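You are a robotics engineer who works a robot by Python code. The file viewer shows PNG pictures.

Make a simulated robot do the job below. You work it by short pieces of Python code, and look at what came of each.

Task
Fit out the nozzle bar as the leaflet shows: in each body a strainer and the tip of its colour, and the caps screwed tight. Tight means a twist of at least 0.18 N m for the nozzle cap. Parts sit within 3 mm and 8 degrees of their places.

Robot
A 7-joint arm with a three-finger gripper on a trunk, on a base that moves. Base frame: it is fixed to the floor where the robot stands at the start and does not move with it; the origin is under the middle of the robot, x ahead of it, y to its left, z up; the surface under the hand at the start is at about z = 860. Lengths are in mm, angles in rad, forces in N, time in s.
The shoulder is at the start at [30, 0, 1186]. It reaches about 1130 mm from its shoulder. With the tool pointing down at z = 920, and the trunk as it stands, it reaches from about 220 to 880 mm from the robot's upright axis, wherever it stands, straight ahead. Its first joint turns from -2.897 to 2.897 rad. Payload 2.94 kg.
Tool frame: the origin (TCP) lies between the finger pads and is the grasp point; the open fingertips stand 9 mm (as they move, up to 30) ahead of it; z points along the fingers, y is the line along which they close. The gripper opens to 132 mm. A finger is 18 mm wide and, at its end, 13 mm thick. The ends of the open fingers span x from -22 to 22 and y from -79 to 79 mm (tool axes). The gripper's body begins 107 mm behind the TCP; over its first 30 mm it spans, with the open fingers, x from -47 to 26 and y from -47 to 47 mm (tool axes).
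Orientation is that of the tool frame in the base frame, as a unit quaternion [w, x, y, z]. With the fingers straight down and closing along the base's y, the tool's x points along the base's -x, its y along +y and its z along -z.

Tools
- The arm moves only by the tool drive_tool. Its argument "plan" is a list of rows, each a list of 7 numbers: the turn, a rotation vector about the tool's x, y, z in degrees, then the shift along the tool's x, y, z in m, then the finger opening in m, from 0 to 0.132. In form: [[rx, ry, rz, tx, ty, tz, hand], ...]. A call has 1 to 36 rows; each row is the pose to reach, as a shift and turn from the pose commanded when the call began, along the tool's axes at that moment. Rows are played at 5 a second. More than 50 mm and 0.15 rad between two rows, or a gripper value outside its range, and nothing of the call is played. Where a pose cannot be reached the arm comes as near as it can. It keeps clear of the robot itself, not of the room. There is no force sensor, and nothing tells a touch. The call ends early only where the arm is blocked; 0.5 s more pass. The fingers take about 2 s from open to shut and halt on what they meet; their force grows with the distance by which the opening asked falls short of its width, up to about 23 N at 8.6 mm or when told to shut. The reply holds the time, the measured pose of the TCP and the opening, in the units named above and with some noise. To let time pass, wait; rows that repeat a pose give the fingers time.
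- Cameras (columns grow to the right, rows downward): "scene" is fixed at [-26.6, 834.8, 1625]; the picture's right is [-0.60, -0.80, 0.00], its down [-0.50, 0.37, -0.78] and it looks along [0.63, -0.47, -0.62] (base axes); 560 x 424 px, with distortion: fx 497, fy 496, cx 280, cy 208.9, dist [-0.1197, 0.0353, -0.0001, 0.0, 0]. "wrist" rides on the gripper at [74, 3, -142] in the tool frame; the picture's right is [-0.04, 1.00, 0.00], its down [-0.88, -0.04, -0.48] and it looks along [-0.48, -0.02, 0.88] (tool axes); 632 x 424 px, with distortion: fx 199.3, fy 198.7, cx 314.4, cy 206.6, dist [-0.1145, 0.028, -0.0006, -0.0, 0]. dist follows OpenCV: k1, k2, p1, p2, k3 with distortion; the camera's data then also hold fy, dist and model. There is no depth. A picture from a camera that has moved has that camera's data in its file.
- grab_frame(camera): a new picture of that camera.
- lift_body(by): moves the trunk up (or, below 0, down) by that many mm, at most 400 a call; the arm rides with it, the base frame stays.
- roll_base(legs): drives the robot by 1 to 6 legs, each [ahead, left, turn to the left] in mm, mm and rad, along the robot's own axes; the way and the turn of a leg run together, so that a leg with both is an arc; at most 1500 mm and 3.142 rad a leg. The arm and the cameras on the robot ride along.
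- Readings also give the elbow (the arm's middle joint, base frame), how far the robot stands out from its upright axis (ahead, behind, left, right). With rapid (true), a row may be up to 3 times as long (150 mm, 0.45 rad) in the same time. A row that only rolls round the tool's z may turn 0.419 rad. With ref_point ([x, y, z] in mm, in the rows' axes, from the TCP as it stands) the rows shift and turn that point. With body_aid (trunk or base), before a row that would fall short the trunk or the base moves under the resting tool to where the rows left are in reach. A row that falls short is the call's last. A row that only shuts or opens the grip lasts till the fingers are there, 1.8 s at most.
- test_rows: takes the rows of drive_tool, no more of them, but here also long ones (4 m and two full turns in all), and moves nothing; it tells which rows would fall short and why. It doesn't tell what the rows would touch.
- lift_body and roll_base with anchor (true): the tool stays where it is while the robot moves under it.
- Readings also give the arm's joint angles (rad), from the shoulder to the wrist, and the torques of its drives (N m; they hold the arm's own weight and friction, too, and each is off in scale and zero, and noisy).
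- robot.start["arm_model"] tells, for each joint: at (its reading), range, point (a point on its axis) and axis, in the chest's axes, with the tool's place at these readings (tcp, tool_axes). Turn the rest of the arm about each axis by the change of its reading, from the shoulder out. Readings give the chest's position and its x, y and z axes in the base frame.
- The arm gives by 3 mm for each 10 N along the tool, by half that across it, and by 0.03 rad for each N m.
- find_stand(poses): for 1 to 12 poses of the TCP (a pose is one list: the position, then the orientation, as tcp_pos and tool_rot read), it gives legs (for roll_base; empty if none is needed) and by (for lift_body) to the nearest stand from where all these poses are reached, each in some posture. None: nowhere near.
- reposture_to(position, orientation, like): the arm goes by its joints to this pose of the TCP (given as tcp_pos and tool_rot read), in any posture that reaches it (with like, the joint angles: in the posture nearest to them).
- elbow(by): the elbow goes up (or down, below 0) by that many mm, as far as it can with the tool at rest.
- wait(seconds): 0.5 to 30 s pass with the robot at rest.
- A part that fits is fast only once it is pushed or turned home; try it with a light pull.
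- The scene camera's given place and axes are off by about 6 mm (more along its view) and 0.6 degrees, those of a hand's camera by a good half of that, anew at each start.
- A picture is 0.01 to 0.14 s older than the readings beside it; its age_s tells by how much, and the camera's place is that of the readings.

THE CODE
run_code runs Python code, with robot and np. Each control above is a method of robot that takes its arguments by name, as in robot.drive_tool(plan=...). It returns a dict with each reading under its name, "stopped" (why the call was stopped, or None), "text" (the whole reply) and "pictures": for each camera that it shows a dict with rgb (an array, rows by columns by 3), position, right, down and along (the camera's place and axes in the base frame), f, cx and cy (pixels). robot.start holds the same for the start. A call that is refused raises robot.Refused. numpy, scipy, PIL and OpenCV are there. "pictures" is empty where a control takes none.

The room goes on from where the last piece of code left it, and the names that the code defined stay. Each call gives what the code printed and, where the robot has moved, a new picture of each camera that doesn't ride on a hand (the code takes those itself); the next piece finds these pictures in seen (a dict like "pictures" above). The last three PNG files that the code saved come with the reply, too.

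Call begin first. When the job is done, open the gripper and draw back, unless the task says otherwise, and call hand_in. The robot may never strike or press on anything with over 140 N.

Request:
begin()

```text
The code runs in /workdir/runs/start0.
clock: 0.0
tcp_pos: [482.9, 158.3, 1185.1]
tool_rot: [-0.001, 0.0, 1.0, -0.001]
finger_gap: 131.8
joint angles: [-0.333, -0.054, 0.344, 1.77, 0.0, 1.08, 0.333]
joint torques: [1.25, -23.92, -22.85, -8.11, -0.17, 0.08, 0.01]
elbow: [114.7, 31.4, 1611.8]
trunk travel left (down, up): [-250.0, 290.0]
robot x, y, heading: [0.8, 1.7, 0.002]
stands out: [543.0, 270.0, 295.0, 270.0]
chest position: [4.3, 2.1, 1185.9]
chest axes: [[1.0, 0.0, -0.0033], [0.0, 1.0, -0.0019], [0.0033, 0.0019, 1.0]]
at 0 s; pictures: scene
```

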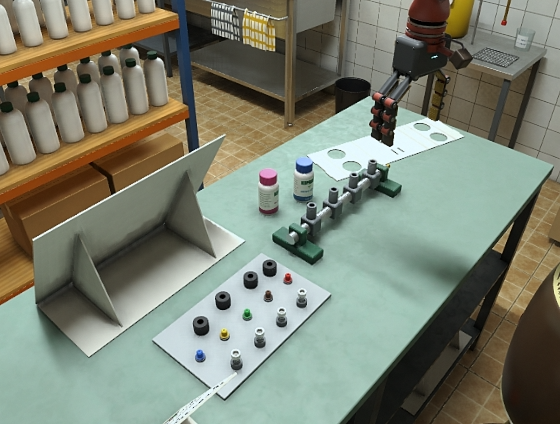

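```python
import numpy as np, cv2
from PIL import Image
print(robot.start.keys())
for k,v in robot.start.items():
    if k not in('pictures',): print(k,v)
r=robot.grab_frame(camera='wrist')
print(r['text'])
p=r['pictures']['wrist']
print({k:v for k,v in p.items() if k!='rgb'})
Image.fromarray(p['rgb']).resize((1264,848),Image.LANCZOS).save('w.png')
s=robot.start['pictures']['scene']
print({k:v for k,v in s.items() if k!='rgb'})
Image.fromarray(s['rgb']).resize((1680,1272),Image.LANCZOS).save('s.png')
```

```text
dict_keys(['stopped', 'text', 'clock', 'tcp_pos', 'tool_rot', 'finger_gap', 'joint angles', 'joint torques', 'elbow', 'trunk travel left (down, up)', 'robot x, y, heading', 'stands out', 'chest position', 'chest axes', 'pictures', 'arm_model'])
stopped None
text clock: 0.0
tcp_pos: [482.9, 158.3, 1185.1]
tool_rot: [-0.001, 0.0, 1.0, -0.001]
finger_gap: 131.8
joint angles: [-0.333, -0.054, 0.344, 1.77, 0.0, 1.08, 0.333]
joint torques: [1.25, -23.92, -22.85, -8.11, -0.17, 0.08, 0.01]
elbow: [114.7, 31.4, 1611.8]
trunk travel left (down, up): [-250.0, 290.0]
robot x, y, heading: [0.8, 1.7, 0.002]
stands out: [543.0, 270.0, 295.0, 270.0]
chest position: [4.3, 2.1, 1185.9]
chest axes: [[1.0, 0.0, -0.0033], [0.0, 1.0, -0.0019], [0.0033, 0.0019, 1.0]]
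clock 0.0
tcp_pos [482.9, 158.3, 1185.1]
tool_rot [-0.001, 0.0, 1.0, -0.001]
finger_gap 131.8
joint angles [-0.333, -0.054, 0.344, 1.77, 0.0, 1.08, 0.333]
joint torques [1.25, -23.92, -22.85, -8.11, -0.17, 0.08, 0.01]
elbow [114.7, 31.4, 1611.8]
trunk travel left (down, up) [-250.0, 290.0]
robot x, y, heading [0.8, 1.7, 0.002]
stands out [543.0, 270.0, 295.0, 270.0]
chest position [4.3, 2.1, 1185.9]
chest axes [[1.0, 0.0, -0.0033], [0.0, 1.0, -0.0019], [0.0033, 0.0019, 1.0]]
arm_model {'at': [-0.33283, -0.05376, 0.34331, 1.76924, 0.0, 1.08036, 0.33266], 'range': [[-2.86234, 2.86234], [-1.46608, 2.05949], [-0.45379, 1.65806], [0.03491, 2.56563], [-2.86234, 2.86234], [-2.00713, 2.00713], [-3.00197, 3.00197]], 'point': [[26.7, -1.9, -176.8], [26.1, -2.3, 1.2], [14.0, -6.6, 224.4], [111.3, 26.8, 427.2], [240.1, 71.4, 402.5], [474.9, 152.6, 271.8], [475.3, 152.8, 201.8]], 'axis': [[0.0033, 0.0019, -1.0], [-0.3267, 0.9451, 0.0007], [-0.3267, 0.9451, 0.0007], [-0.3267, 0.9451, 0.0007], [0.8364, 0.2895, -0.4655], [-0.3267, 0.9451, 0.0008], [0.0055, 0.0028, -1.0]], 'slides': [False, False, False, False, False, False, False], 'tcp': [476.4, 153.4, 3.8], 'tool_axes': [[-1.0, -0.0001, -0.0055], [-0.0001, 1.0, 0.0028], [0.0055, 0.0028, -1.0]]}
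taken
{'position': array([ 410.9,  162.3, 1327.5]), 'right': array([ 0.0452,  0.999 , -0.0017]), 'down': array([ 0.8794, -0.039 ,  0.4745]), 'along': array([ 0.474 , -0.023 , -0.8802]), 'f': 199.3, 'cx': 314.4, 'cy': 206.6, 'fy': 198.7, 'dist': array([-0.1145,  0.028 , -0.0006, -0.    ,  0.    ]), 'model': 'radial', 'age_s': 0.024}
{'position': array([ -26.6,  834.8, 1625. ]), 'right': array([-0.5975, -0.8018,  0.    ]), 'down': array([-0.4978,  0.3709, -0.784 ]), 'along': array([ 0.6286, -0.4685, -0.6208]), 'f': 497.0, 'cx': 280.0, 'cy': 208.9, 'fy': 496.0, 'dist': array([-1.197e-01,  3.530e-02, -1.000e-04,  0.000e+00,  0.000e+00]), 'model': 'radial', 'age_s': 0.076}
at 0 s; pictures: w.png, s.png
```

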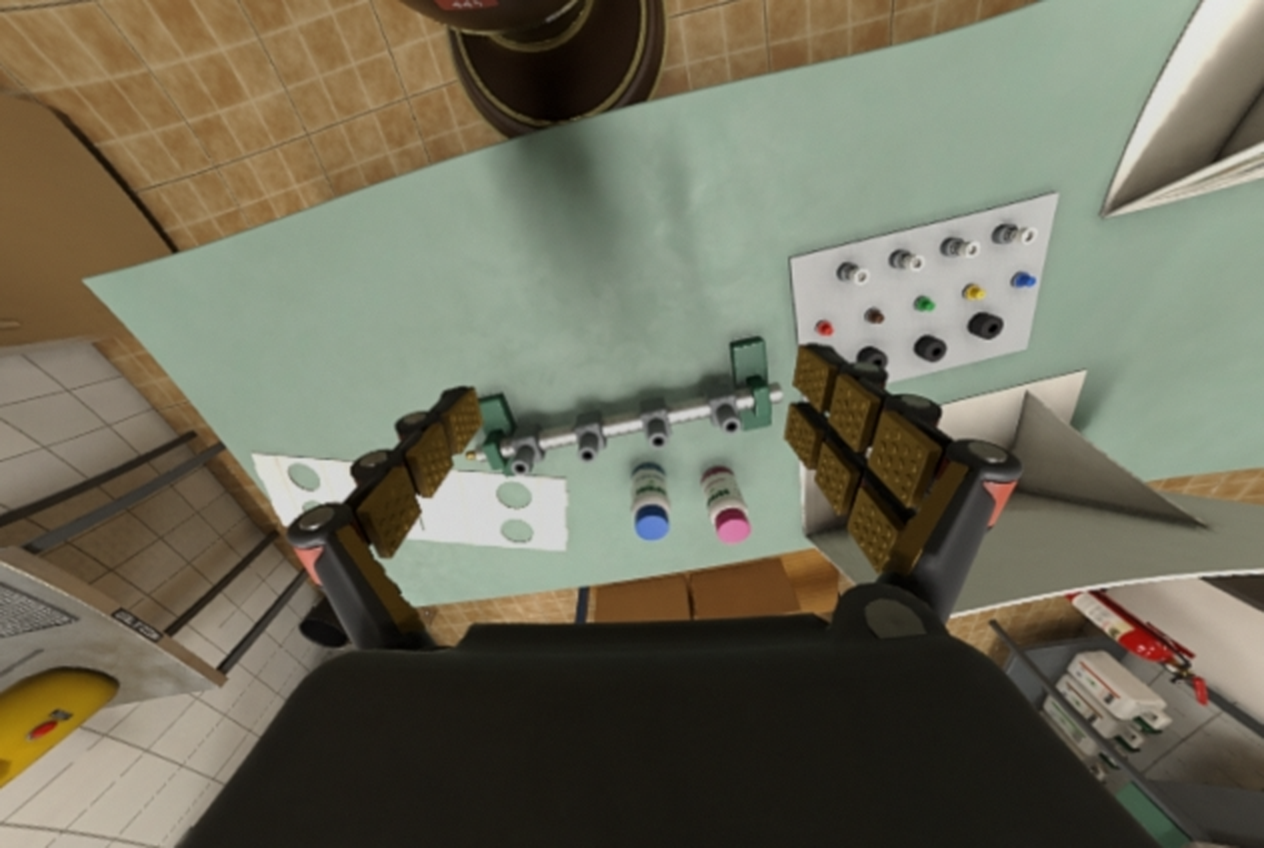

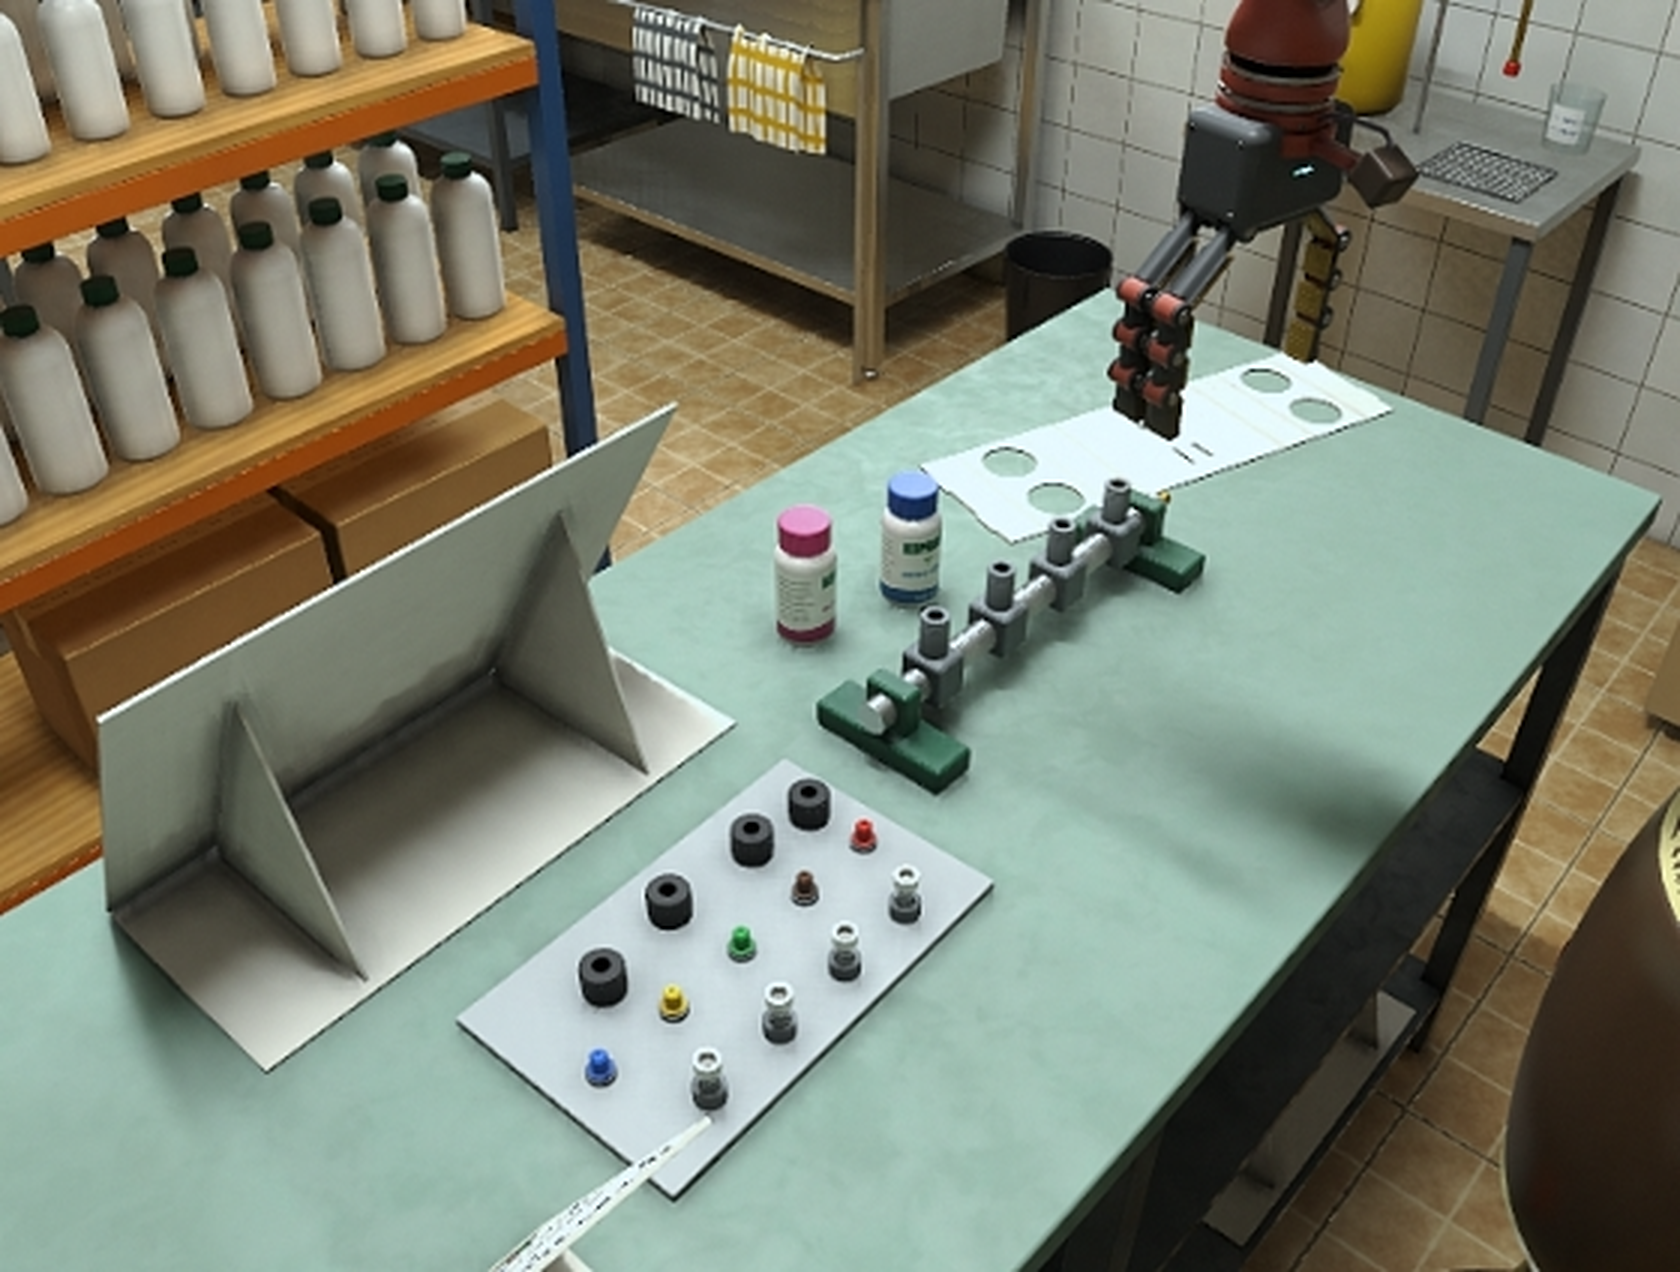

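```python
from scipy.spatial.transform import Rotation as Rot
def Kof(c): return np.array([[c['f'],0,c['cx']],[0,c.get('fy',c['f']),c['cy']],[0,0,1.]])
def Rof(c): return np.array([c['right'],c['down'],c['along']],float)
def ray(c,u,v):
    n=cv2.undistortPointsIter(np.array([[[u,v]]],float),Kof(c),np.array(c['dist'],float),None,None,(cv2.TERM_CRITERIA_COUNT|cv2.TERM_CRITERIA_EPS,100,1e-9))[0,0]
    d=Rof(c).T@np.array([n[0],n[1],1.]); return d/np.linalg.norm(d)
def bp(c,u,v,z):
    d=ray(c,u,v); o=np.array(c['position'],float); return o+d*(z-o[2])/d[2]
def proj(c,P):
    P=np.atleast_2d(np.array(P,float)); X=(P-np.array(c['position']))@Rof(c).T
    x=X[:,0]/X[:,2]; y=X[:,1]/X[:,2]; k1,k2,p1,p2,k3=c['dist']; r2=x*x+y*y
    f=1+k1*r2+k2*r2*r2+k3*r2**3
    xd=x*f+2*p1*x*y+p2*(r2+2*x*x); yd=y*f+p1*(r2+2*y*y)+2*p2*x*y
    return np.stack([c['f']*xd+c['cx'],c.get('fy',c['f'])*yd+c['cy']],1)
def tri(obs):
    A=np.zeros((3,3));b=np.zeros(3)
    for c,u,v in obs:
        d=ray(c,u,v);M=np.eye(3)-np.outer(d,d);A+=M;b+=M@np.array(c['position'])
    P=np.linalg.solve(A,b)
    return P,[np.round(proj(c,P)[0]-[u,v],1) for c,u,v in obs]
np.set_printoptions(precision=2,suppress=True,linewidth=150)
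w0=p; s0=s
def S(u,v,k=3): return (u+.5)/k-.5,(v+.5)/k-.5
for n,(u,v) in dict(farstand1=(736,723),farstand2=(268,1070),farstand3=(110,912),tray1=(786,759),tray2=(993,885),tray3=(675,1198),tray4=(458,1021),tab1=(1660,497),tab2=(1030,1270),tab3=(1112,290),tab4=(0,915)).items():
    print(n,bp(s0,*S(u,v),860))
for n,(u,v) in dict(near1=(1102,216),tray2=(790,257),tray3=(1058,194),tray4=(1028,348),far2=(1086,371),far1=(806,535),t1=(84,279),t2=(1040,2)).items():
    print(n,bp(w0,*S(u,v,2),860))
for n,a,b in [('b1',(935,616),(731,424)),('b2',(1001,570),(658,439)),('b3',(1061,526),(589,452)),('b4',(1118,486),(521,466)),('str4',(707,1060),(1028,235)),('str1',(906,877),(861,273)),('cap4',(602,964),(992,326)),('farTop',(676,404),(955,612))]:
    print(n,tri([(s0,*S(*a)),(w0,*S(*b,2))]))
```

```text
farstand1 [701.62 392.27 860.  ]
farstand2 [606.88 800.87 860.  ]
farstand3 [795.02 845.64 860.  ]
tray1 [645.98 384.57 860.  ]
tray2 [459.35 343.49 860.  ]
tray3 [387.57 642.86 860.  ]
tray4 [572.25 688.04 860.  ]
tab1 [ 437.78 -500.7   860.  ]
tab2 [234.99 511.73 860.  ]
tab3 [1071.29 -380.54  860.  ]
tab4 [837.74 911.23 860.  ]
near1 [427.54 707.33 860.  ]
tray2 [469.02 340.84 860.  ]
tray3 [403.15 644.78 860.  ]
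tray4 [586.27 690.37 860.  ]
far2 [623.33 795.61 860.  ]
far1 [904.9  432.63 860.  ]
t1 [ 442.22 -520.53  860.  ]
t2 [250.66 545.36 860.  ]
b1 (array([628.61, 262.17, 951.27]), [array([-0.7, -0.8]), array([-0.4, -1. ])])
b2 (array([645.64, 182.21, 948.61]), [array([-0.8, -0.8]), array([-0.4, -1.1])])
b3 (array([660.63, 103.77, 948.71]), [array([-0.5, -0.5]), array([-0.3, -0.7])])
b4 (array([679.07,  20.5 , 945.61]), [array([-0.6, -0.5]), array([-0.3, -0.8])])
str4 (array([438.6 , 589.92, 895.1 ]), [array([-2. , -1.6]), array([-0.7, -2. ])])
str1 (array([479.51, 407.34, 895.03]), [array([-1.1, -0.8]), array([-0.5, -1.2])])
cap4 (array([544.79, 599.25, 882.85]), [array([-1.1, -1.1]), array([-0.5, -1.1])])
farTop (array([ 710.07,  418.03, 1143.12]), [array([0.2, 0.5]), array([0.2, 0.7])])
at 0 s; pictures: none, as the robot has not moved
```

```python
def q2R(q): return Rot.from_quat([q[1],q[2],q[3],q[0]]).as_matrix()
def R2q(R):
    q=Rot.from_matrix(R).as_quat(); return [float(q[3]),float(q[0]),float(q[1]),float(q[2])]
RD=np.diag([-1.,1,-1])
def Rz(deg): return Rot.from_euler('z',deg,degrees=True).as_matrix()
def Rdown(yaw,tilt=0): # tilt about tool y (deg); + tilts fingers toward tool +x (camera side) => camera looks more straight down
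    return Rz(yaw)@RD@Rot.from_euler('y',tilt,degrees=True).as_matrix()
class St: pass
st=St(); st.p=np.array(robot.start['tcp_pos'],float); st.R=q2R(robot.start['tool_rot']); st.g=0.132; st.last=robot.start
def brief(r):
    R=q2R(r['tool_rot'])
    e=Rot.from_matrix(R@st.R.T).as_rotvec(degrees=True)
    print('t',r['clock'],'tcp',r['tcp_pos'],'err',np.array(r['tcp_pos'])-st.p,'rerr',e,'gap',r['finger_gap'],'stop',r['stopped'],'q',r['joint angles'])
def mkrows(wps,step=35,rstep=0.12):
    rows=[];p0,R0,g0=st.p,st.R,st.g; poses=[]
    for (p,R,g) in wps:
        p=np.array(p,float); rv=Rot.from_matrix(R0.T@R).as_rotvec()
        n=max(1,int(np.ceil(max(np.linalg.norm(p-p0)/step,np.linalg.norm(rv)/rstep)-1e-9)))
        for i in range(1,n+1):
            poses.append((p0+(p-p0)*i/n,R0@Rot.from_rotvec(rv*i/n).as_matrix(),g))
        p0,R0=p,R
    return poses
def torows(poses):
    return [list(map(float,Rot.from_matrix(st.R.T@R).as_rotvec(degrees=True)))+list(map(float,st.R.T@(p-st.p)/1000))+[float(g)] for p,R,g in poses]
def play(poses,verbose=True,**kw):
    for i in range(0,len(poses),36):
        ch=poses[i:i+36]
        r=robot.drive_tool(plan=torows(ch),**kw)
        st.p,st.R,st.g=ch[-1]; st.last=r
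        if r['stopped']:
            print('STOPPED',r['text']); break
    if verbose: brief(r)
    return r
def go(p=None,R=None,g=None,step=35,rstep=0.12,verbose=True,**kw):
    p=st.p if p is None else np.array(p,float); R=st.R if R is None else R; g=st.g if g is None else g
    return play(mkrows([(p,R,g)],step,rstep),verbose,**kw)
def test(wps):
    r=robot.test_rows(plan=torows([(np.array(p,float),R,st.g) for p,R in wps])); print(r['text']); return r
def sync(n=3):
    ps=[];qs=[]
    for i in range(n):
        r=robot.wait(seconds=0.5); ps.append(r['tcp_pos']); qs.append(q2R(r['tool_rot']))
    st.p=np.mean(ps,0); st.R=Rot.from_matrix(np.array(qs)).mean().as_matrix(); st.last=r
    return np.array(ps)
def shot(name=None,cam='wrist',k=2,crop=None):
    c=robot.grab_frame(camera=cam)['pictures'][cam]
    if name: show(c,name,k,crop)
    return c
def show(c,name,k=2,crop=None):
    im=Image.fromarray(c['rgb'] if isinstance(c,dict) else c)
    if crop: im=im.crop(crop)
    im.resize((int(im.width*k),int(im.height*k)),Image.LANCZOS).save(name)
print(sync(6))
test([([520,450,1330],Rdown(90)),([560,600,1330],Rdown(135))])
```

```text
[[ 483.   157.9 1185.5]
 [ 483.   157.9 1185.4]
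 [ 483.   157.9 1185.4]
 [ 483.   157.9 1185.4]
 [ 483.   157.9 1185.4]
 [ 483.   157.9 1185.4]]
would fall short: row 2 (row 2: the arm is stretched; short by 43.0 mm and 0.227 rad; the last pose is in reach with the trunk moved by 100.0 mm; with body_aid the robot looks for a place from which the rows are in reach)
at 3 s; pictures: scene
```

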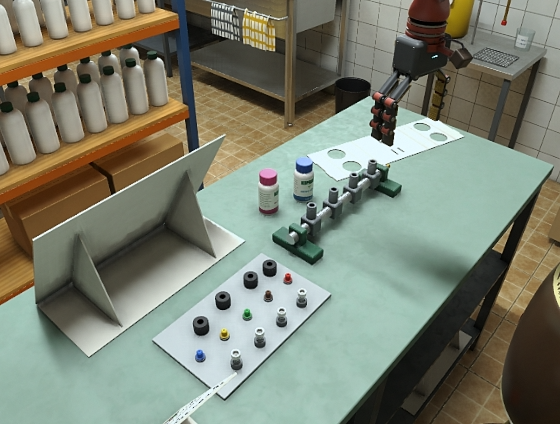

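```python
r=robot.lift_body(by=180); print(r['text'])
sync(1)
test([([520,450,1365],Rdown(60))])
go([520,450,1365],Rdown(60))
w1=shot('w.png')
```

```text
clock: 5.9
tcp_pos: [484.2, 157.6, 1364.0]
tool_rot: [-0.002, 0.0, 1.0, -0.001]
finger_gap: 131.8
joint angles: [-0.333, -0.051, 0.337, 1.775, 0.0, 1.08, 0.333]
joint torques: [0.9, -24.44, -22.69, -8.76, -0.24, 0.25, 0.01]
elbow: [114.4, 31.1, 1790.3]
trunk travel left (down, up): [-430.0, 110.0]
robot x, y, heading: [0.8, 1.7, 0.002]
stands out: [543.0, 270.0, 295.0, 270.0]
chest position: [5.4, 2.5, 1364.0]
chest axes: [[1.0, 0.0, -0.0034], [0.0, 1.0, -0.002], [0.0034, 0.002, 1.0]]
every row is in reach
t 9.6 tcp [519.9, 449.9, 1365.9] err [-0.1 -0.1  0.9] rerr [0.26 0.02 0.26] gap 131.8 stop None q [-0.742, 0.393, 0.229, 1.269, 0.003, 1.241, -0.309]
at 10 s; pictures: scene, w.png
```

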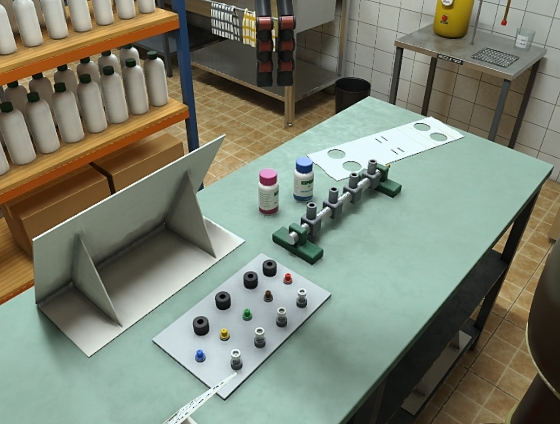

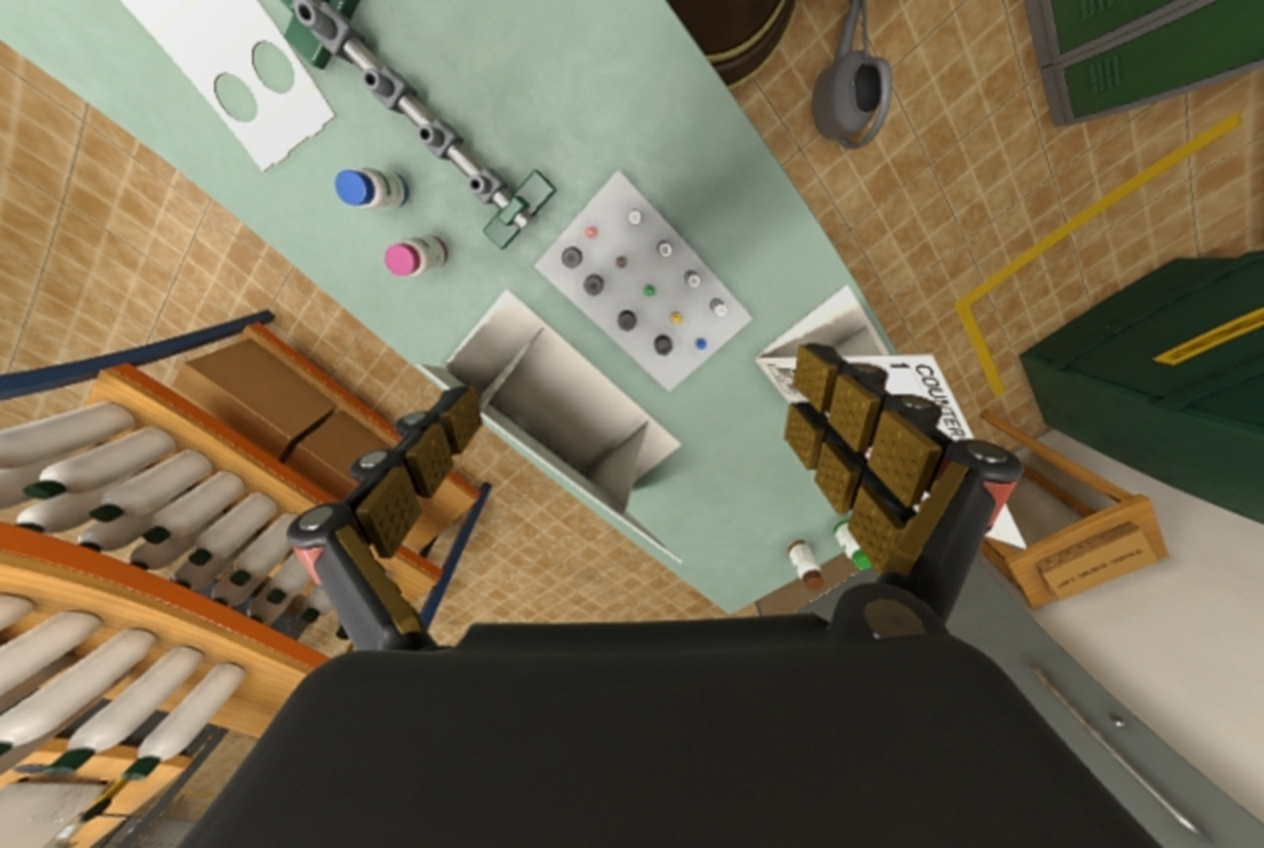

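```python
for n,(u,v,z) in dict(nb1=(757,357,860),nb2=(848,287,860),nt1=(932,355,1143),nt2=(1025,547,1143),ft1=(420,364,1143),ft2=(680,561,1143),fb1=(506,290,860),fb2=(681,443,860),can=(845,95,100),canspout=(858,5,200),tabcorner=(730,613,860),shelf1=(260,320,100),shelf2=(485,487,0),shelf3=(270,316,0),green=(1022,355,0),locker=(1058,124,0)).items():
    print(n,bp(w1,*S(u,v,2),z))
print(tri([(s0,*S(712,1120)),(w1,*S(932,355,2))]))
print(tri([(s0,*S(100,718)),(w1,*S(680,561,2))]))
print(tri([(s0,*S(676,404)),(w1,*S(420,364,2))]))
```

```text
nb1 [419.54 711.31 860.  ]
nb2 [237.03 678.82 860.  ]
nt1 [ 284.95  665.64 1143.  ]
nt2 [ 212.85 1059.92 1143.  ]
ft1 [ 734.56  395.17 1143.  ]
ft2 [ 649.57  784.68 1143.  ]
fb1 [714.86 388.08 860.  ]
fb2 [618.27 796.29 860.  ]
can [-240.61  462.33  100.  ]
canspout [-285.22  288.38  200.  ]
tabcorner [ 766.77 1351.62  860.  ]
shelf1 [1878.82  -77.55  100.  ]
shelf2 [1734.1  1054.68    0.  ]
shelf3 [1924.46  -94.69    0.  ]
green [-699.6  1761.07    0.  ]
locker [-899.27  916.1     0.  ]
(array([ 270.26,  680.57, 1119.35]), [array([-3. , -0.6]), array([ 0.6, -1.6])])
(array([ 659.37,  809.2 , 1118.38]), [array([-0.8, -0.8]), array([ 0.1, -0.6])])
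(array([ 751.55,  395.39, 1117.79]), [array([-0.2, -0.1]), array([ 0.1, -0.2])])
at 10 s; pictures: none, as the robot has not moved
```

```python
AM=robot.start['arm_model']
at=np.array(AM['at']);rng=np.array(AM['range']);JP=np.array(AM['point']);JA=np.array(AM['axis']);JA/=np.linalg.norm(JA,axis=1)[:,None]
T0p=np.array(AM['tcp']);T0R=np.array(AM['tool_axes']).T
def fk(q,chest=None,Rc=None):
    chest=np.array(st.last['chest position']) if chest is None else chest
    Rc=np.array(st.last['chest axes']).T if Rc is None else Rc
    R=np.eye(3);t=np.zeros(3);pts=[]
    for i in range(7):
        pts.append(R@JP[i]+t)
        Ri=Rot.from_rotvec(JA[i]*(q[i]-at[i])).as_matrix()
        t=R@(JP[i]-Ri@JP[i])+t; R=R@Ri
    return Rc@(R@T0p+t)+chest,Rc@R@T0R,np.array(pts)@Rc.T+chest
print(fk(st.last['joint angles'])[0],st.last['tcp_pos'])
from scipy.optimize import least_squares
def ik(p,R,q0=None,chest=None,Rc=None):
    q0=np.array(st.last['joint angles']) if q0 is None else np.array(q0)
    def f(q):
        a,b,_=fk(q,chest,Rc); return np.r_[a-p,300*Rot.from_matrix(b@R.T).as_rotvec(),0.5*(q-q0)]
    s=least_squares(f,np.clip(q0,rng[:,0]+.02,rng[:,1]-.02),bounds=(rng[:,0]+.01,rng[:,1]-.01),max_nfev=60)
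    return s.x,np.linalg.norm(s.fun[:6])
# camera in tool frame
Rt=q2R(st.last['tool_rot'])
CP=Rt.T@(w1['position']-np.array(st.last['tcp_pos'])); CR=Rt.T@Rof(w1).T
print(CP,CR)
def lookpose(cam,target,tool_dir_hint,up_deg=20):
    # target appears up_deg above the picture's centre; tool z as near as possible to the hint
    cam=np.array(cam,float); d=np.array(target,float)-cam; d/=np.linalg.norm(d)
    dt=CR@np.array([0,-np.sin(np.radians(up_deg)),np.cos(np.radians(up_deg))])
    R=Rot.align_vectors([d,np.array(tool_dir_hint,float)],[dt,np.array([0,0,1.])],weights=[np.inf,1])[0].as_matrix()
    return cam-R@CP,R
def lookpose2(cam,target,picdown,up_deg=20):
    cam=np.array(cam,float); d=np.array(target,float)-cam; d/=np.linalg.norm(d)
    dt=CR@np.array([0,-np.sin(np.radians(up_deg)),np.cos(np.radians(up_deg))])
    R=Rot.align_vectors([d,np.array(picdown,float)],[dt,CR[:,1]],weights=[np.inf,1])[0].as_matrix()
    return cam-R@CP,R
for cam,tg in [((480,800,1300),(310,905,990)),((470,850,1300),(310,905,990)),((800,540,1380),(778,620,990)),((850,450,1350),(778,620,990))]:
  for a in range(0,360,45):
    pd=[np.cos(np.radians(a)),np.sin(np.radians(a)),0]
    pp,RR=lookpose2(cam,tg,pd,15)
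    q,e=ik(pp,RR); print(cam,a,pp,RR[:,2],q,round(e,1))
```

```text
[ 515.91  448.2  1371.2 ] [519.9, 449.9, 1365.9]
[  73.7     3.89 -144.07] [[-0.04 -0.88 -0.48]
 [ 1.   -0.04 -0.02]
 [ 0.   -0.48  0.88]]
(480, 800, 1300) 0 [ 441.53  849.95 1150.91] [-0.65  0.24 -0.72] [-0.92  1.59 -0.18  0.28  0.75  1.5   0.75] 82.4
(480, 800, 1300) 45 [ 432.92  873.15 1163.49] [-0.6   0.1  -0.79] [-0.98  1.55 -0.18  0.28  0.62  1.51  0.08] 109.7
(480, 800, 1300) 90 [ 413.22  881.52 1177.14] [-0.48  0.05 -0.88] [-1.03  1.52 -0.18  0.28  0.47  1.5  -0.54] 103.3
(480, 800, 1300) 135 [ 386.94  870.27 1187.73] [-0.32  0.12 -0.94] [-1.08  1.49 -0.18  0.28  0.35  1.46 -1.29] 59.7
(480, 800, 1300) 180 [ 373.49  839.59 1184.72] [-0.24  0.31 -0.92] [-1.08  1.29 -0.02  0.45  0.39  1.27 -2.24] 0.0
(480, 800, 1300) 225 [ 382.1   816.39 1172.14] [-0.3   0.45 -0.84] [-1.03  1.01  0.66  0.04  0.51  1.22 -2.99] 18.2
(480, 800, 1300) 270 [ 401.81  808.02 1158.5 ] [-0.42  0.5  -0.76] [-0.95  1.18  0.04  0.77  0.79  1.1   2.26] 0.0
(480, 800, 1300) 315 [ 428.09  819.28 1147.9 ] [-0.57  0.43 -0.7 ] [-0.91  1.61 -0.18  0.28  0.81  1.45  1.62] 18.9
(470, 850, 1300) 0 [ 432.93  877.01 1144.77] [-0.65  0.13 -0.75] [-0.96  1.58 -0.18  0.28  0.68  1.49  0.88] 112.3
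(470, 850, 1300) 45 [ 423.08  903.17 1154.49] [-0.59 -0.02 -0.81] [-1.02  1.55 -0.18  0.28  0.55  1.51  0.14] 145.2
(470, 850, 1300) 90 [ 401.95  912.36 1167.03] [-0.46 -0.08 -0.89] [-1.08  1.52 -0.18  0.28  0.4   1.5  -0.52] 140.5
(470, 850, 1300) 135 [ 377.36  902.03 1177.89] [-0.31 -0.01 -0.95] [-1.13  1.5  -0.18  0.28  0.29  1.47 -1.24] 101.0
(470, 850, 1300) 180 [ 364.58  871.97 1179.15] [-0.23  0.17 -0.96] [-1.12  1.49 -0.18  0.28  0.29  1.41 -2.1 ] 37.1
(470, 850, 1300) 225 [ 374.43  845.81 1169.42] [-0.29  0.33 -0.9 ] [-1.06  1.47 -0.13  0.31  0.44  1.36 -2.97] 0.0
(470, 850, 1300) 270 [ 395.55  836.62 1156.89] [-0.42  0.38 -0.82] [-0.99  1.56 -0.18  0.28  0.61  1.4   2.54] 5.2
(470, 850, 1300) 315 [ 420.15  846.95 1146.03] [-0.57  0.32 -0.76] [-0.95  1.59 -0.18  0.28  0.71  1.45  1.73] 49.3
(800, 540, 1380) 0 [ 829.6   571.47 1224.  ] [-0.29  0.19 -0.94] [-0.53  1.45 -0.18  0.28  0.33  1.48  0.49] 116.1
(800, 540, 1380) 45 [ 819.16  597.65 1229.96] [-0.22  0.04 -0.97] [-0.6   1.44 -0.18  0.28  0.16  1.48 -0.22] 127.6
(800, 540, 1380) 90 [ 792.27  609.11 1233.83] [-0.06 -0.03 -1.  ] [-0.67  1.43 -0.18  0.28  0.01  1.46 -0.95] 99.1
(800, 540, 1380) 135 [ 764.51  598.07 1233.13] [ 0.11  0.04 -0.99] [-0.69  1.43 -0.18  0.28 -0.04  1.41 -1.7 ] 43.3
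(800, 540, 1380) 180 [ 753.04  571.64 1228.36] [ 0.18  0.2  -0.96] [-0.65  1.22 -0.04  0.49  0.05  1.2  -2.53] 0.0
(800, 540, 1380) 225 [ 763.49  545.46 1222.4 ] [ 0.11  0.35 -0.93] [-0.68  1.12 -0.18  0.96 -0.05  0.88 -2.99] 99.5
(800, 540, 1380) 270 [ 790.37  534.   1218.53] [-0.05  0.42 -0.9 ] [-0.5   1.46 -0.18  0.28  0.41  1.39  2.  ] 12.3
(800, 540, 1380) 315 [ 818.13  545.04 1219.23] [-0.22  0.35 -0.91] [-0.49  1.47 -0.18  0.28  0.44  1.44  1.21] 70.2
(850, 450, 1350) 0 [ 859.74  518.52 1203.67] [-0.4   0.39 -0.83] [-0.41  1.5  -0.18  0.28  0.57  1.49  0.31] 117.7
(850, 450, 1350) 45 [ 851.05  540.46 1215.77] [-0.35  0.26 -0.9 ] [-0.47  1.47 -0.18  0.28  0.42  1.49 -0.33] 122.2
(850, 450, 1350) 90 [ 825.68  550.87 1225.76] [-0.19  0.2  -0.96] [-0.53  1.45 -0.18  0.28  0.28  1.46 -1.05] 89.9
(850, 450, 1350) 135 [ 795.64  538.84 1226.09] [-0.01  0.27 -0.96] [-0.54  1.44 -0.18  0.28  0.25  1.41 -1.89] 27.7
(850, 450, 1350) 180 [ 784.29  513.64 1216.46] [ 0.06  0.43 -0.9 ] [-0.49  1.11  0.11  0.56  0.4   1.12 -2.81] 0.0
(850, 450, 1350) 225 [ 792.98  491.7  1204.36] [ 0.    0.56 -0.83] [-0.42  1.16 -0.02  0.73 -2.53 -1.09 -0.56] 0.0
(850, 450, 1350) 270 [ 818.34  481.29 1194.37] [-0.15  0.62 -0.77] [-0.36  1.53 -0.18  0.28  0.7   1.42  1.89] 14.1
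(850, 450, 1350) 315 [ 848.38  493.32 1194.04] [-0.33  0.54 -0.77] [-0.36  1.53 -0.18  0.28  0.69  1.47  1.04] 77.4
at 10 s; pictures: none, as the robot has not moved
```

```python
pp,RR=lookpose2((480,770,1380),(310,905,990),[-1,0,0],12)
print(pp,ik(pp,RR))
r=test([([480,600,1340],Rdown(120)),(pp,RR)])
if 'every row' in r['text']:
    go([480,600,1340],Rdown(120)); go(pp,RR)
    w2=shot('w.png')
```

```text
[ 391.63  814.85 1252.01] (array([-1.08,  1.01,  0.1 ,  0.66,  0.27,  1.14, -2.21]), np.float64(0.002737982180520673))
every row is in reach
t 12.5 tcp [477.9, 601.1, 1342.7] err [-2.1  1.1  2.7] rerr [ 0.21  0.14 -0.16] gap 131.8 stop None q [-0.929, 0.653, 0.154, 0.99, 0.003, 1.337, -1.166]
t 15.8 tcp [390.5, 815.3, 1253.2] err [-1.13  0.45  1.19] rerr [-0.17  0.06 -0.14] gap 131.8 stop None q [-1.082, 0.967, 0.126, 0.691, 0.274, 1.117, -2.211]
at 16 s; pictures: scene, w.png
```

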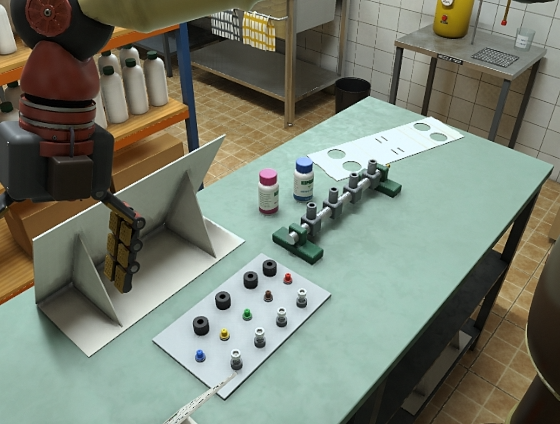

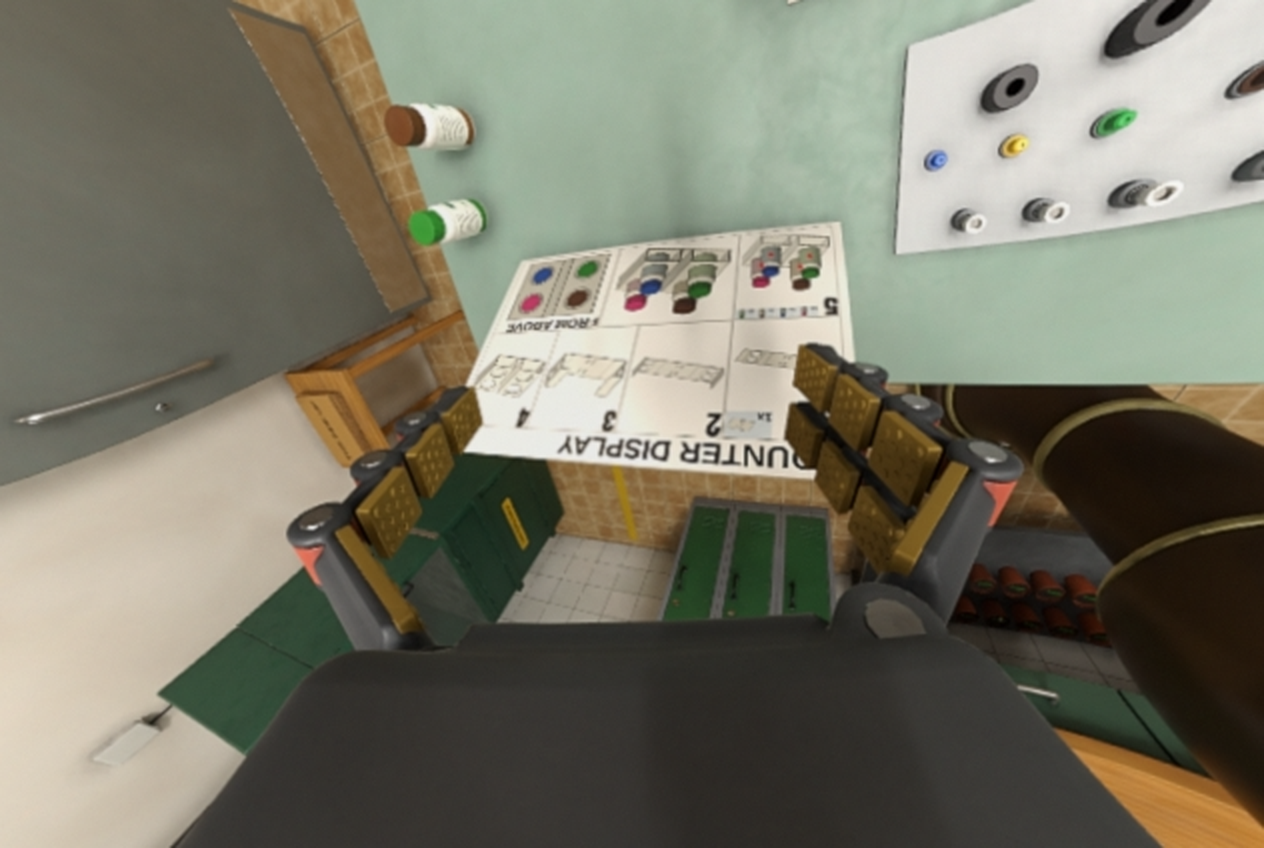

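```python
best=[]
for cam in [(830,540,1380),(850,500,1380),(880,480,1380),(870,520,1350),(900,450,1350),(900,500,1400)]:
  for a in (170,190,210):
   for up in (0,12,25):
    pd=[np.cos(np.radians(a)),np.sin(np.radians(a)),0]
    pp,RR=lookpose2(cam,(778,620,990),pd,up)
    q,e=ik(pp,RR)
    if e<1: print(cam,a,up,pp,RR[:,2],q,round(e,1))
```

```text
(830, 540, 1380) 190 0 [ 812.54  573.45 1222.59] [ 0.35  0.27 -0.9 ] [-0.62  1.18  0.05  0.48  0.02  0.97 -2.7 ] 0.0
(850, 500, 1380) 190 0 [ 825.35  548.12 1227.43] [ 0.31  0.35 -0.88] [-0.56  1.12  0.1   0.53  0.18  0.92 -2.81] 0.0
(850, 500, 1380) 190 12 [ 793.1   540.23 1233.9 ] [ 0.11  0.34 -0.94] [-0.54  1.34 -0.1   0.34  0.25  1.29 -2.83] 0.0
(880, 480, 1380) 190 0 [ 844.75  534.43 1231.69] [ 0.25  0.4  -0.88] [-0.51  1.33 -0.07  0.35  0.26  1.11 -2.86] 0.0
(900, 450, 1350) 190 0 [ 855.97  517.51 1209.62] [ 0.19  0.49 -0.85] [-0.46  1.39 -0.09  0.32  0.41  1.12 -2.94] 0.0
at 16 s; pictures: none, as the robot has not moved
```

```python
pp,RR=lookpose2((850,500,1380),(778,620,990),[-.98,-.17,0],3)
mid=([600,620,1280],Rdown(165,-10))
r=test([mid,(pp,RR)])
if 'every row' in r['text']:
    go(*mid); go(pp,RR)
    w3=shot('w.png')
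```

```text
would fall short: row 1, 2 (row 1: the arm is stretched; short by 42.0 mm and 0.07 rad; another posture of the arm reaches the last pose; with body_aid the robot looks for a place from which the rows are in reach)
at 16 s; pictures: scene
```

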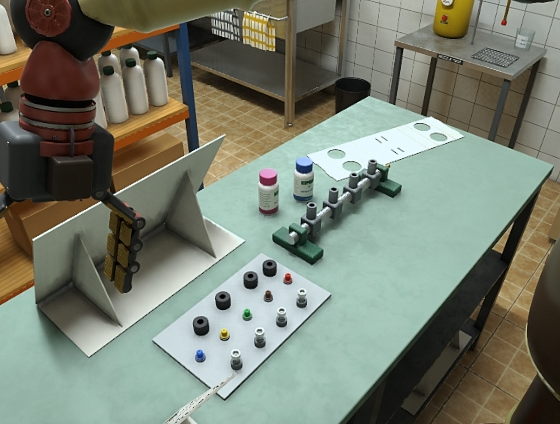

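```python
pp,RR=lookpose2((850,500,1380),(778,620,990),[-.98,-.17,0],3)
mid=([600,560,1280],RR)
r=test([mid,(pp,RR)])
if 'every row' in r['text']:
    go(*mid); go(pp,RR)
    w3=shot('w.png')
```

```text
every row is in reach
t 19.1 tcp [597.9, 558.7, 1282.3] err [-2.1 -1.3  2.3] rerr [-0.12 -0.04 -0.06] gap 131.8 stop None q [-0.749, 0.438, 0.401, 1.22, 0.133, 0.637, -2.644]
t 21.2 tcp [814.5, 545.3, 1233.8] err [-2.63 -1.05  5.37] rerr [0.11 0.08 0.  ] gap 131.8 stop None q [-0.562, 1.087, 0.108, 0.552, 0.194, 0.97, -2.819]
at 21 s; pictures: scene, w.png
```

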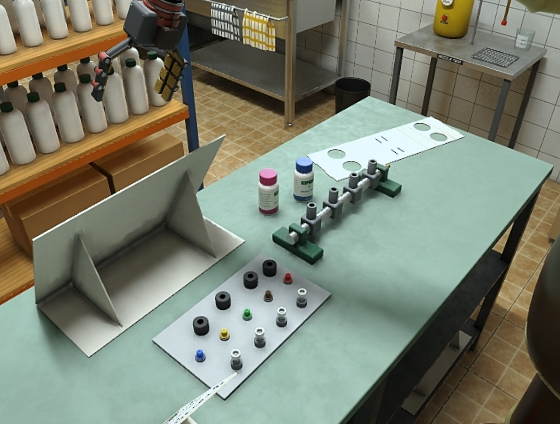

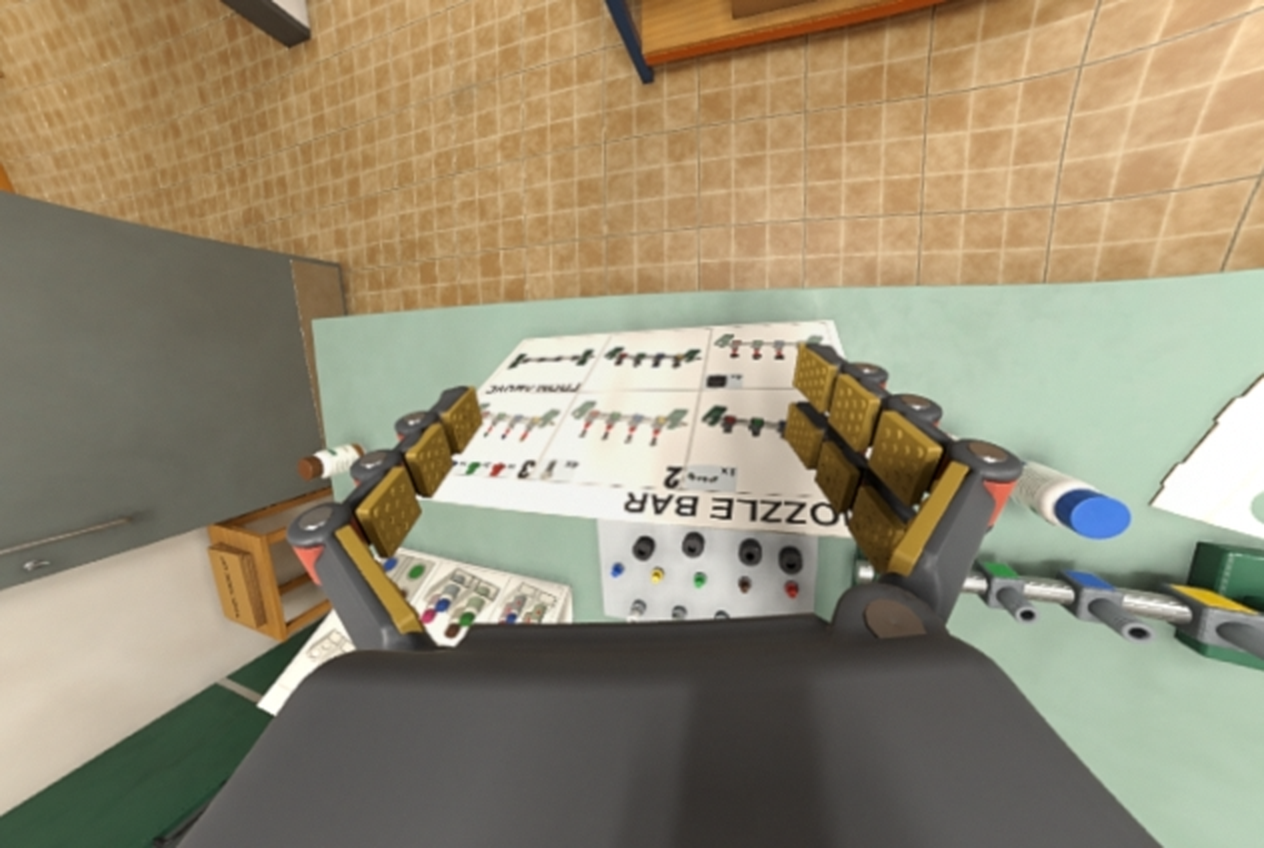

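```python
# leaflet plane
TL=np.array([751.5,395.4,1117.8]);TR=np.array([659.4,809.2,1118.4])
BL=bp(w3,*S(832,320,2),862);BR=bp(w3,*S(523,338,2),862);print(BL,BR)
def rectify(c,W=1260,H=890,m=10):
    a,b=np.meshgrid(np.linspace(-.03,1.03,W),np.linspace(-.03,1.03,H))
    P=(TL[None,None]*((1-a)*(1-b))[...,None]+TR*(a*(1-b))[...,None]+BL*((1-a)*b)[...,None]+BR*(a*b)[...,None]).reshape(-1,3)
    uv=proj(c,P).reshape(H,W,2).astype(np.float32)
    return cv2.remap(c['rgb'],uv[...,0],uv[...,1],cv2.INTER_CUBIC)
Image.fromarray(rectify(w3)).save('l.png')
# gripper mask (open)
mask=np.zeros((424,632),np.uint8)
for poly in ([(180,848),(320,655),(345,640),(285,530),(350,455),(470,380),(485,420),(410,570),(440,640),(470,620),(830,612),(835,590),(780,420),(800,340),(890,365),(1025,455),(950,620),(1170,848)],):
    cv2.fillPoly(mask,[(np.array(poly)/2).astype(np.int32)],1)
nrm=np.cross(TR-TL,BL-TL);nrm/=np.linalg.norm(nrm); nrm*=np.sign(nrm[0]);print(nrm)
print(st.last['text'])
```

```text
[895.16 428.44 862.  ] [801.16 842.56 862.  ]
[0.85 0.19 0.5 ]
clock: 21.2
tcp_pos: [814.5, 545.3, 1233.8]
tool_rot: [-0.169, 0.971, 0.079, 0.147]
finger_gap: 131.8
joint angles: [-0.562, 1.087, 0.108, 0.552, 0.194, 0.97, -2.819]
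joint torques: [1.47, -57.97, -32.66, -9.97, -0.09, -1.1, -0.05]
elbow: [388.7, 224.6, 1516.0]
joints allow a turn about the tool's z of: [5.76, -0.175]
trunk travel left (down, up): [-430.0, 110.0]
robot x, y, heading: [0.8, 1.7, 0.002]
stands out: [865.0, 270.0, 622.0, 270.0]
chest position: [7.8, 5.8, 1364.4]
chest axes: [[1.0, -0.0001, -0.0056], [0.0001, 1.0, -0.0045], [0.0056, 0.0045, 1.0]]
at 21 s; pictures: l.png
```

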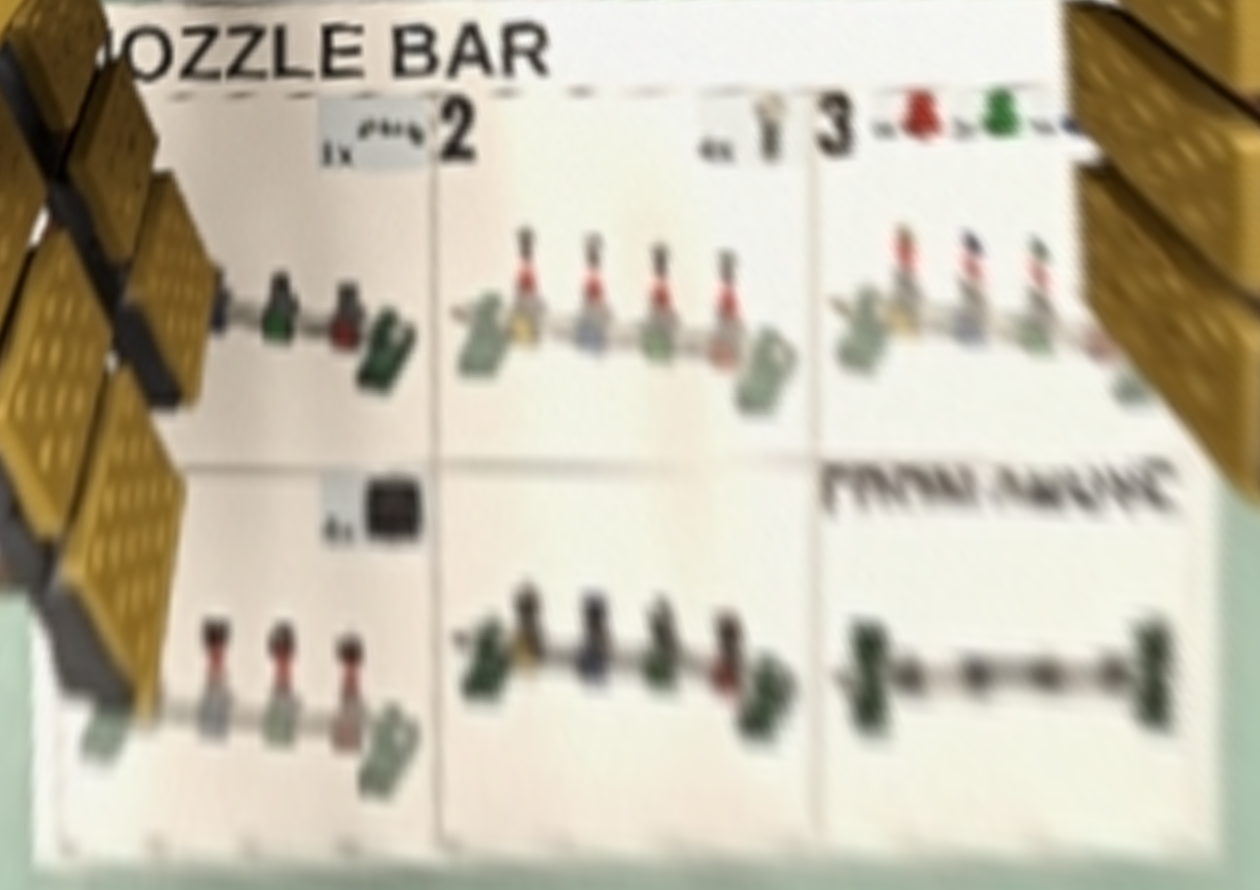

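```python
def panel(a,b): return TL*(1-a)*(1-b)+TR*a*(1-b)+BL*(1-a)*b+BR*a*b
def camof(p,R): 
    M=R@CR
    return dict(position=p+R@CP,right=M[:,0],down=M[:,1],along=M[:,2],f=199.3,fy=198.7,cx=314.4,cy=206.6,dist=w1['dist'])
def dist_stand(P):
    P=np.atleast_2d(P); e1=(TR-TL);L1=np.linalg.norm(e1);e1=e1/L1; e2=BL-TL;e2=e2-e1*(e2@e1);L2=np.linalg.norm(e2);e2/=L2
    d=P-TL; a=np.clip(d@e1,0,L1);b=np.clip(d@e2,0,L2)
    return np.linalg.norm(d-a[:,None]*e1-b[:,None]*e2,axis=1)
toolpts=np.array([[0,79,20],[0,-79,20],[0,90,-50],[0,-90,-50],[-47,47,-107],[-47,-47,-107],[26,47,-107],[26,-47,-107],[100,0,-150]],float)
def score(q,chest,Rc,pts):
    p,R,J=fk(q,chest,Rc); c=camof(p,R)
    tp=toolpts@R.T+p
    if dist_stand(tp).min()<55 or tp[:,2].min()<1030: return -1
    arm=np.array([J[3]+(J[5]-J[3])*t for t in np.linspace(0,1,8)]+[J[6],(J[6]+p)/2])
    if dist_stand(arm).min()<150: return -1
    s=0
    for a,b in pts:
        P=panel(a,b); X=Rof(c)@(P-c['position'])
        if X[2]<=0 or np.hypot(X[0],X[1])/X[2]>2: continue
        uv=proj(c,[P,P+(TR-TL)/424,P+(BL-TL)/296])
        u,v=uv[0]
        if not(8<u<624 and 8<v<416) or mask[int(v),int(u)] or (c['position']-P)@nrm<0: continue
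        s+=np.linalg.svd(uv[1:]-uv[0])[1].min()
    return s/len(pts)
chest=np.array(st.last['chest position']);Rc=np.array(st.last['chest axes']).T
rs=np.random.default_rng(0)
out={}
for name,pts in dict(top=[(a,b) for a in(.7,.83,.97) for b in (.1,.25,.4)],left=[(a,b) for a in(.03,.15,.3) for b in (.15,.35,.6,.8)]).items():
    q=np.array(st.last['joint angles']);s=score(q,chest,Rc,pts);s0_=s
    for it in range(5000):
        qn=np.clip(q+rs.normal(size=7)*rs.choice([.01,.03,.1]),rng[:,0]+.15,rng[:,1]-.15); qn[3]=max(qn[3],0.4); qn[2]=max(qn[2],0)
        sn=score(qn,chest,Rc,pts)
        if sn>s: q,s=qn,sn
    p_,R_,J=fk(q,chest,Rc); out[name]=(p_,R_,q)
    print(name,s0_,s,q,p_,R_[:,2],camof(p_,R_)['position'])
```

```text
top 0.14840749584576388 0.4703770153949633 [-0.71  1.16  0.24  0.4  -0.46  0.85 -2.85] [ 827.35  573.62 1177.85] [ 0.58  0.06 -0.81] [ 792.57  603.92 1333.01]
left 0.23224446192162893 0.6693858191358334 [-0.45  1.19  0.24  0.44  0.81  0.87 -2.48] [ 840.31  554.19 1169.79] [ 0.18  0.7  -0.69] [ 874.93  416.53 1247.6 ]
at 21 s; pictures: none, as the robot has not moved
```

```python
def pathclear(p,R):
    return min(dist_stand(toolpts@RR_.T+pp_).min() for pp_,RR_,g in mkrows([(p,R,st.g)]))
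ims={}
for name in ('top','left'):
    p_,R_,q=out[name]
    d=pathclear(p_,R_); print(d)
    r=test([(p_,R_)])
    if d>45 and 'every row' in r['text']:
        go(p_,R_,step=20,rstep=.08); robot.wait(seconds=.5)
        cs=[shot() for i in range(3)]
        c=dict(cs[-1]); c['rgb']=np.mean([x['rgb'] for x in cs],0).astype(np.uint8); ims[name]=c
        Image.fromarray(rectify(c)).save('l_%s.png'%name)
```

```text
92.00257589637934
every row is in reach
t 23.8 tcp [826.9, 572.9, 1181.6] err [-0.45 -0.72  3.75] rerr [ 0.18  0.3  -0.02] gap 131.8 stop None q [-0.712, 1.131, 0.171, 0.548, -0.466, 0.806, -2.829]
55.92839476288204
every row is in reach
t 30.0 tcp [838.5, 553.5, 1173.3] err [-1.81 -0.69  3.51] rerr [-0.07 -0.04  0.18] gap 131.8 stop None q [-0.447, 1.147, 0.208, 0.557, 0.841, 0.84, -2.534]
at 31 s; pictures: scene, l_top.png, l_left.png
```

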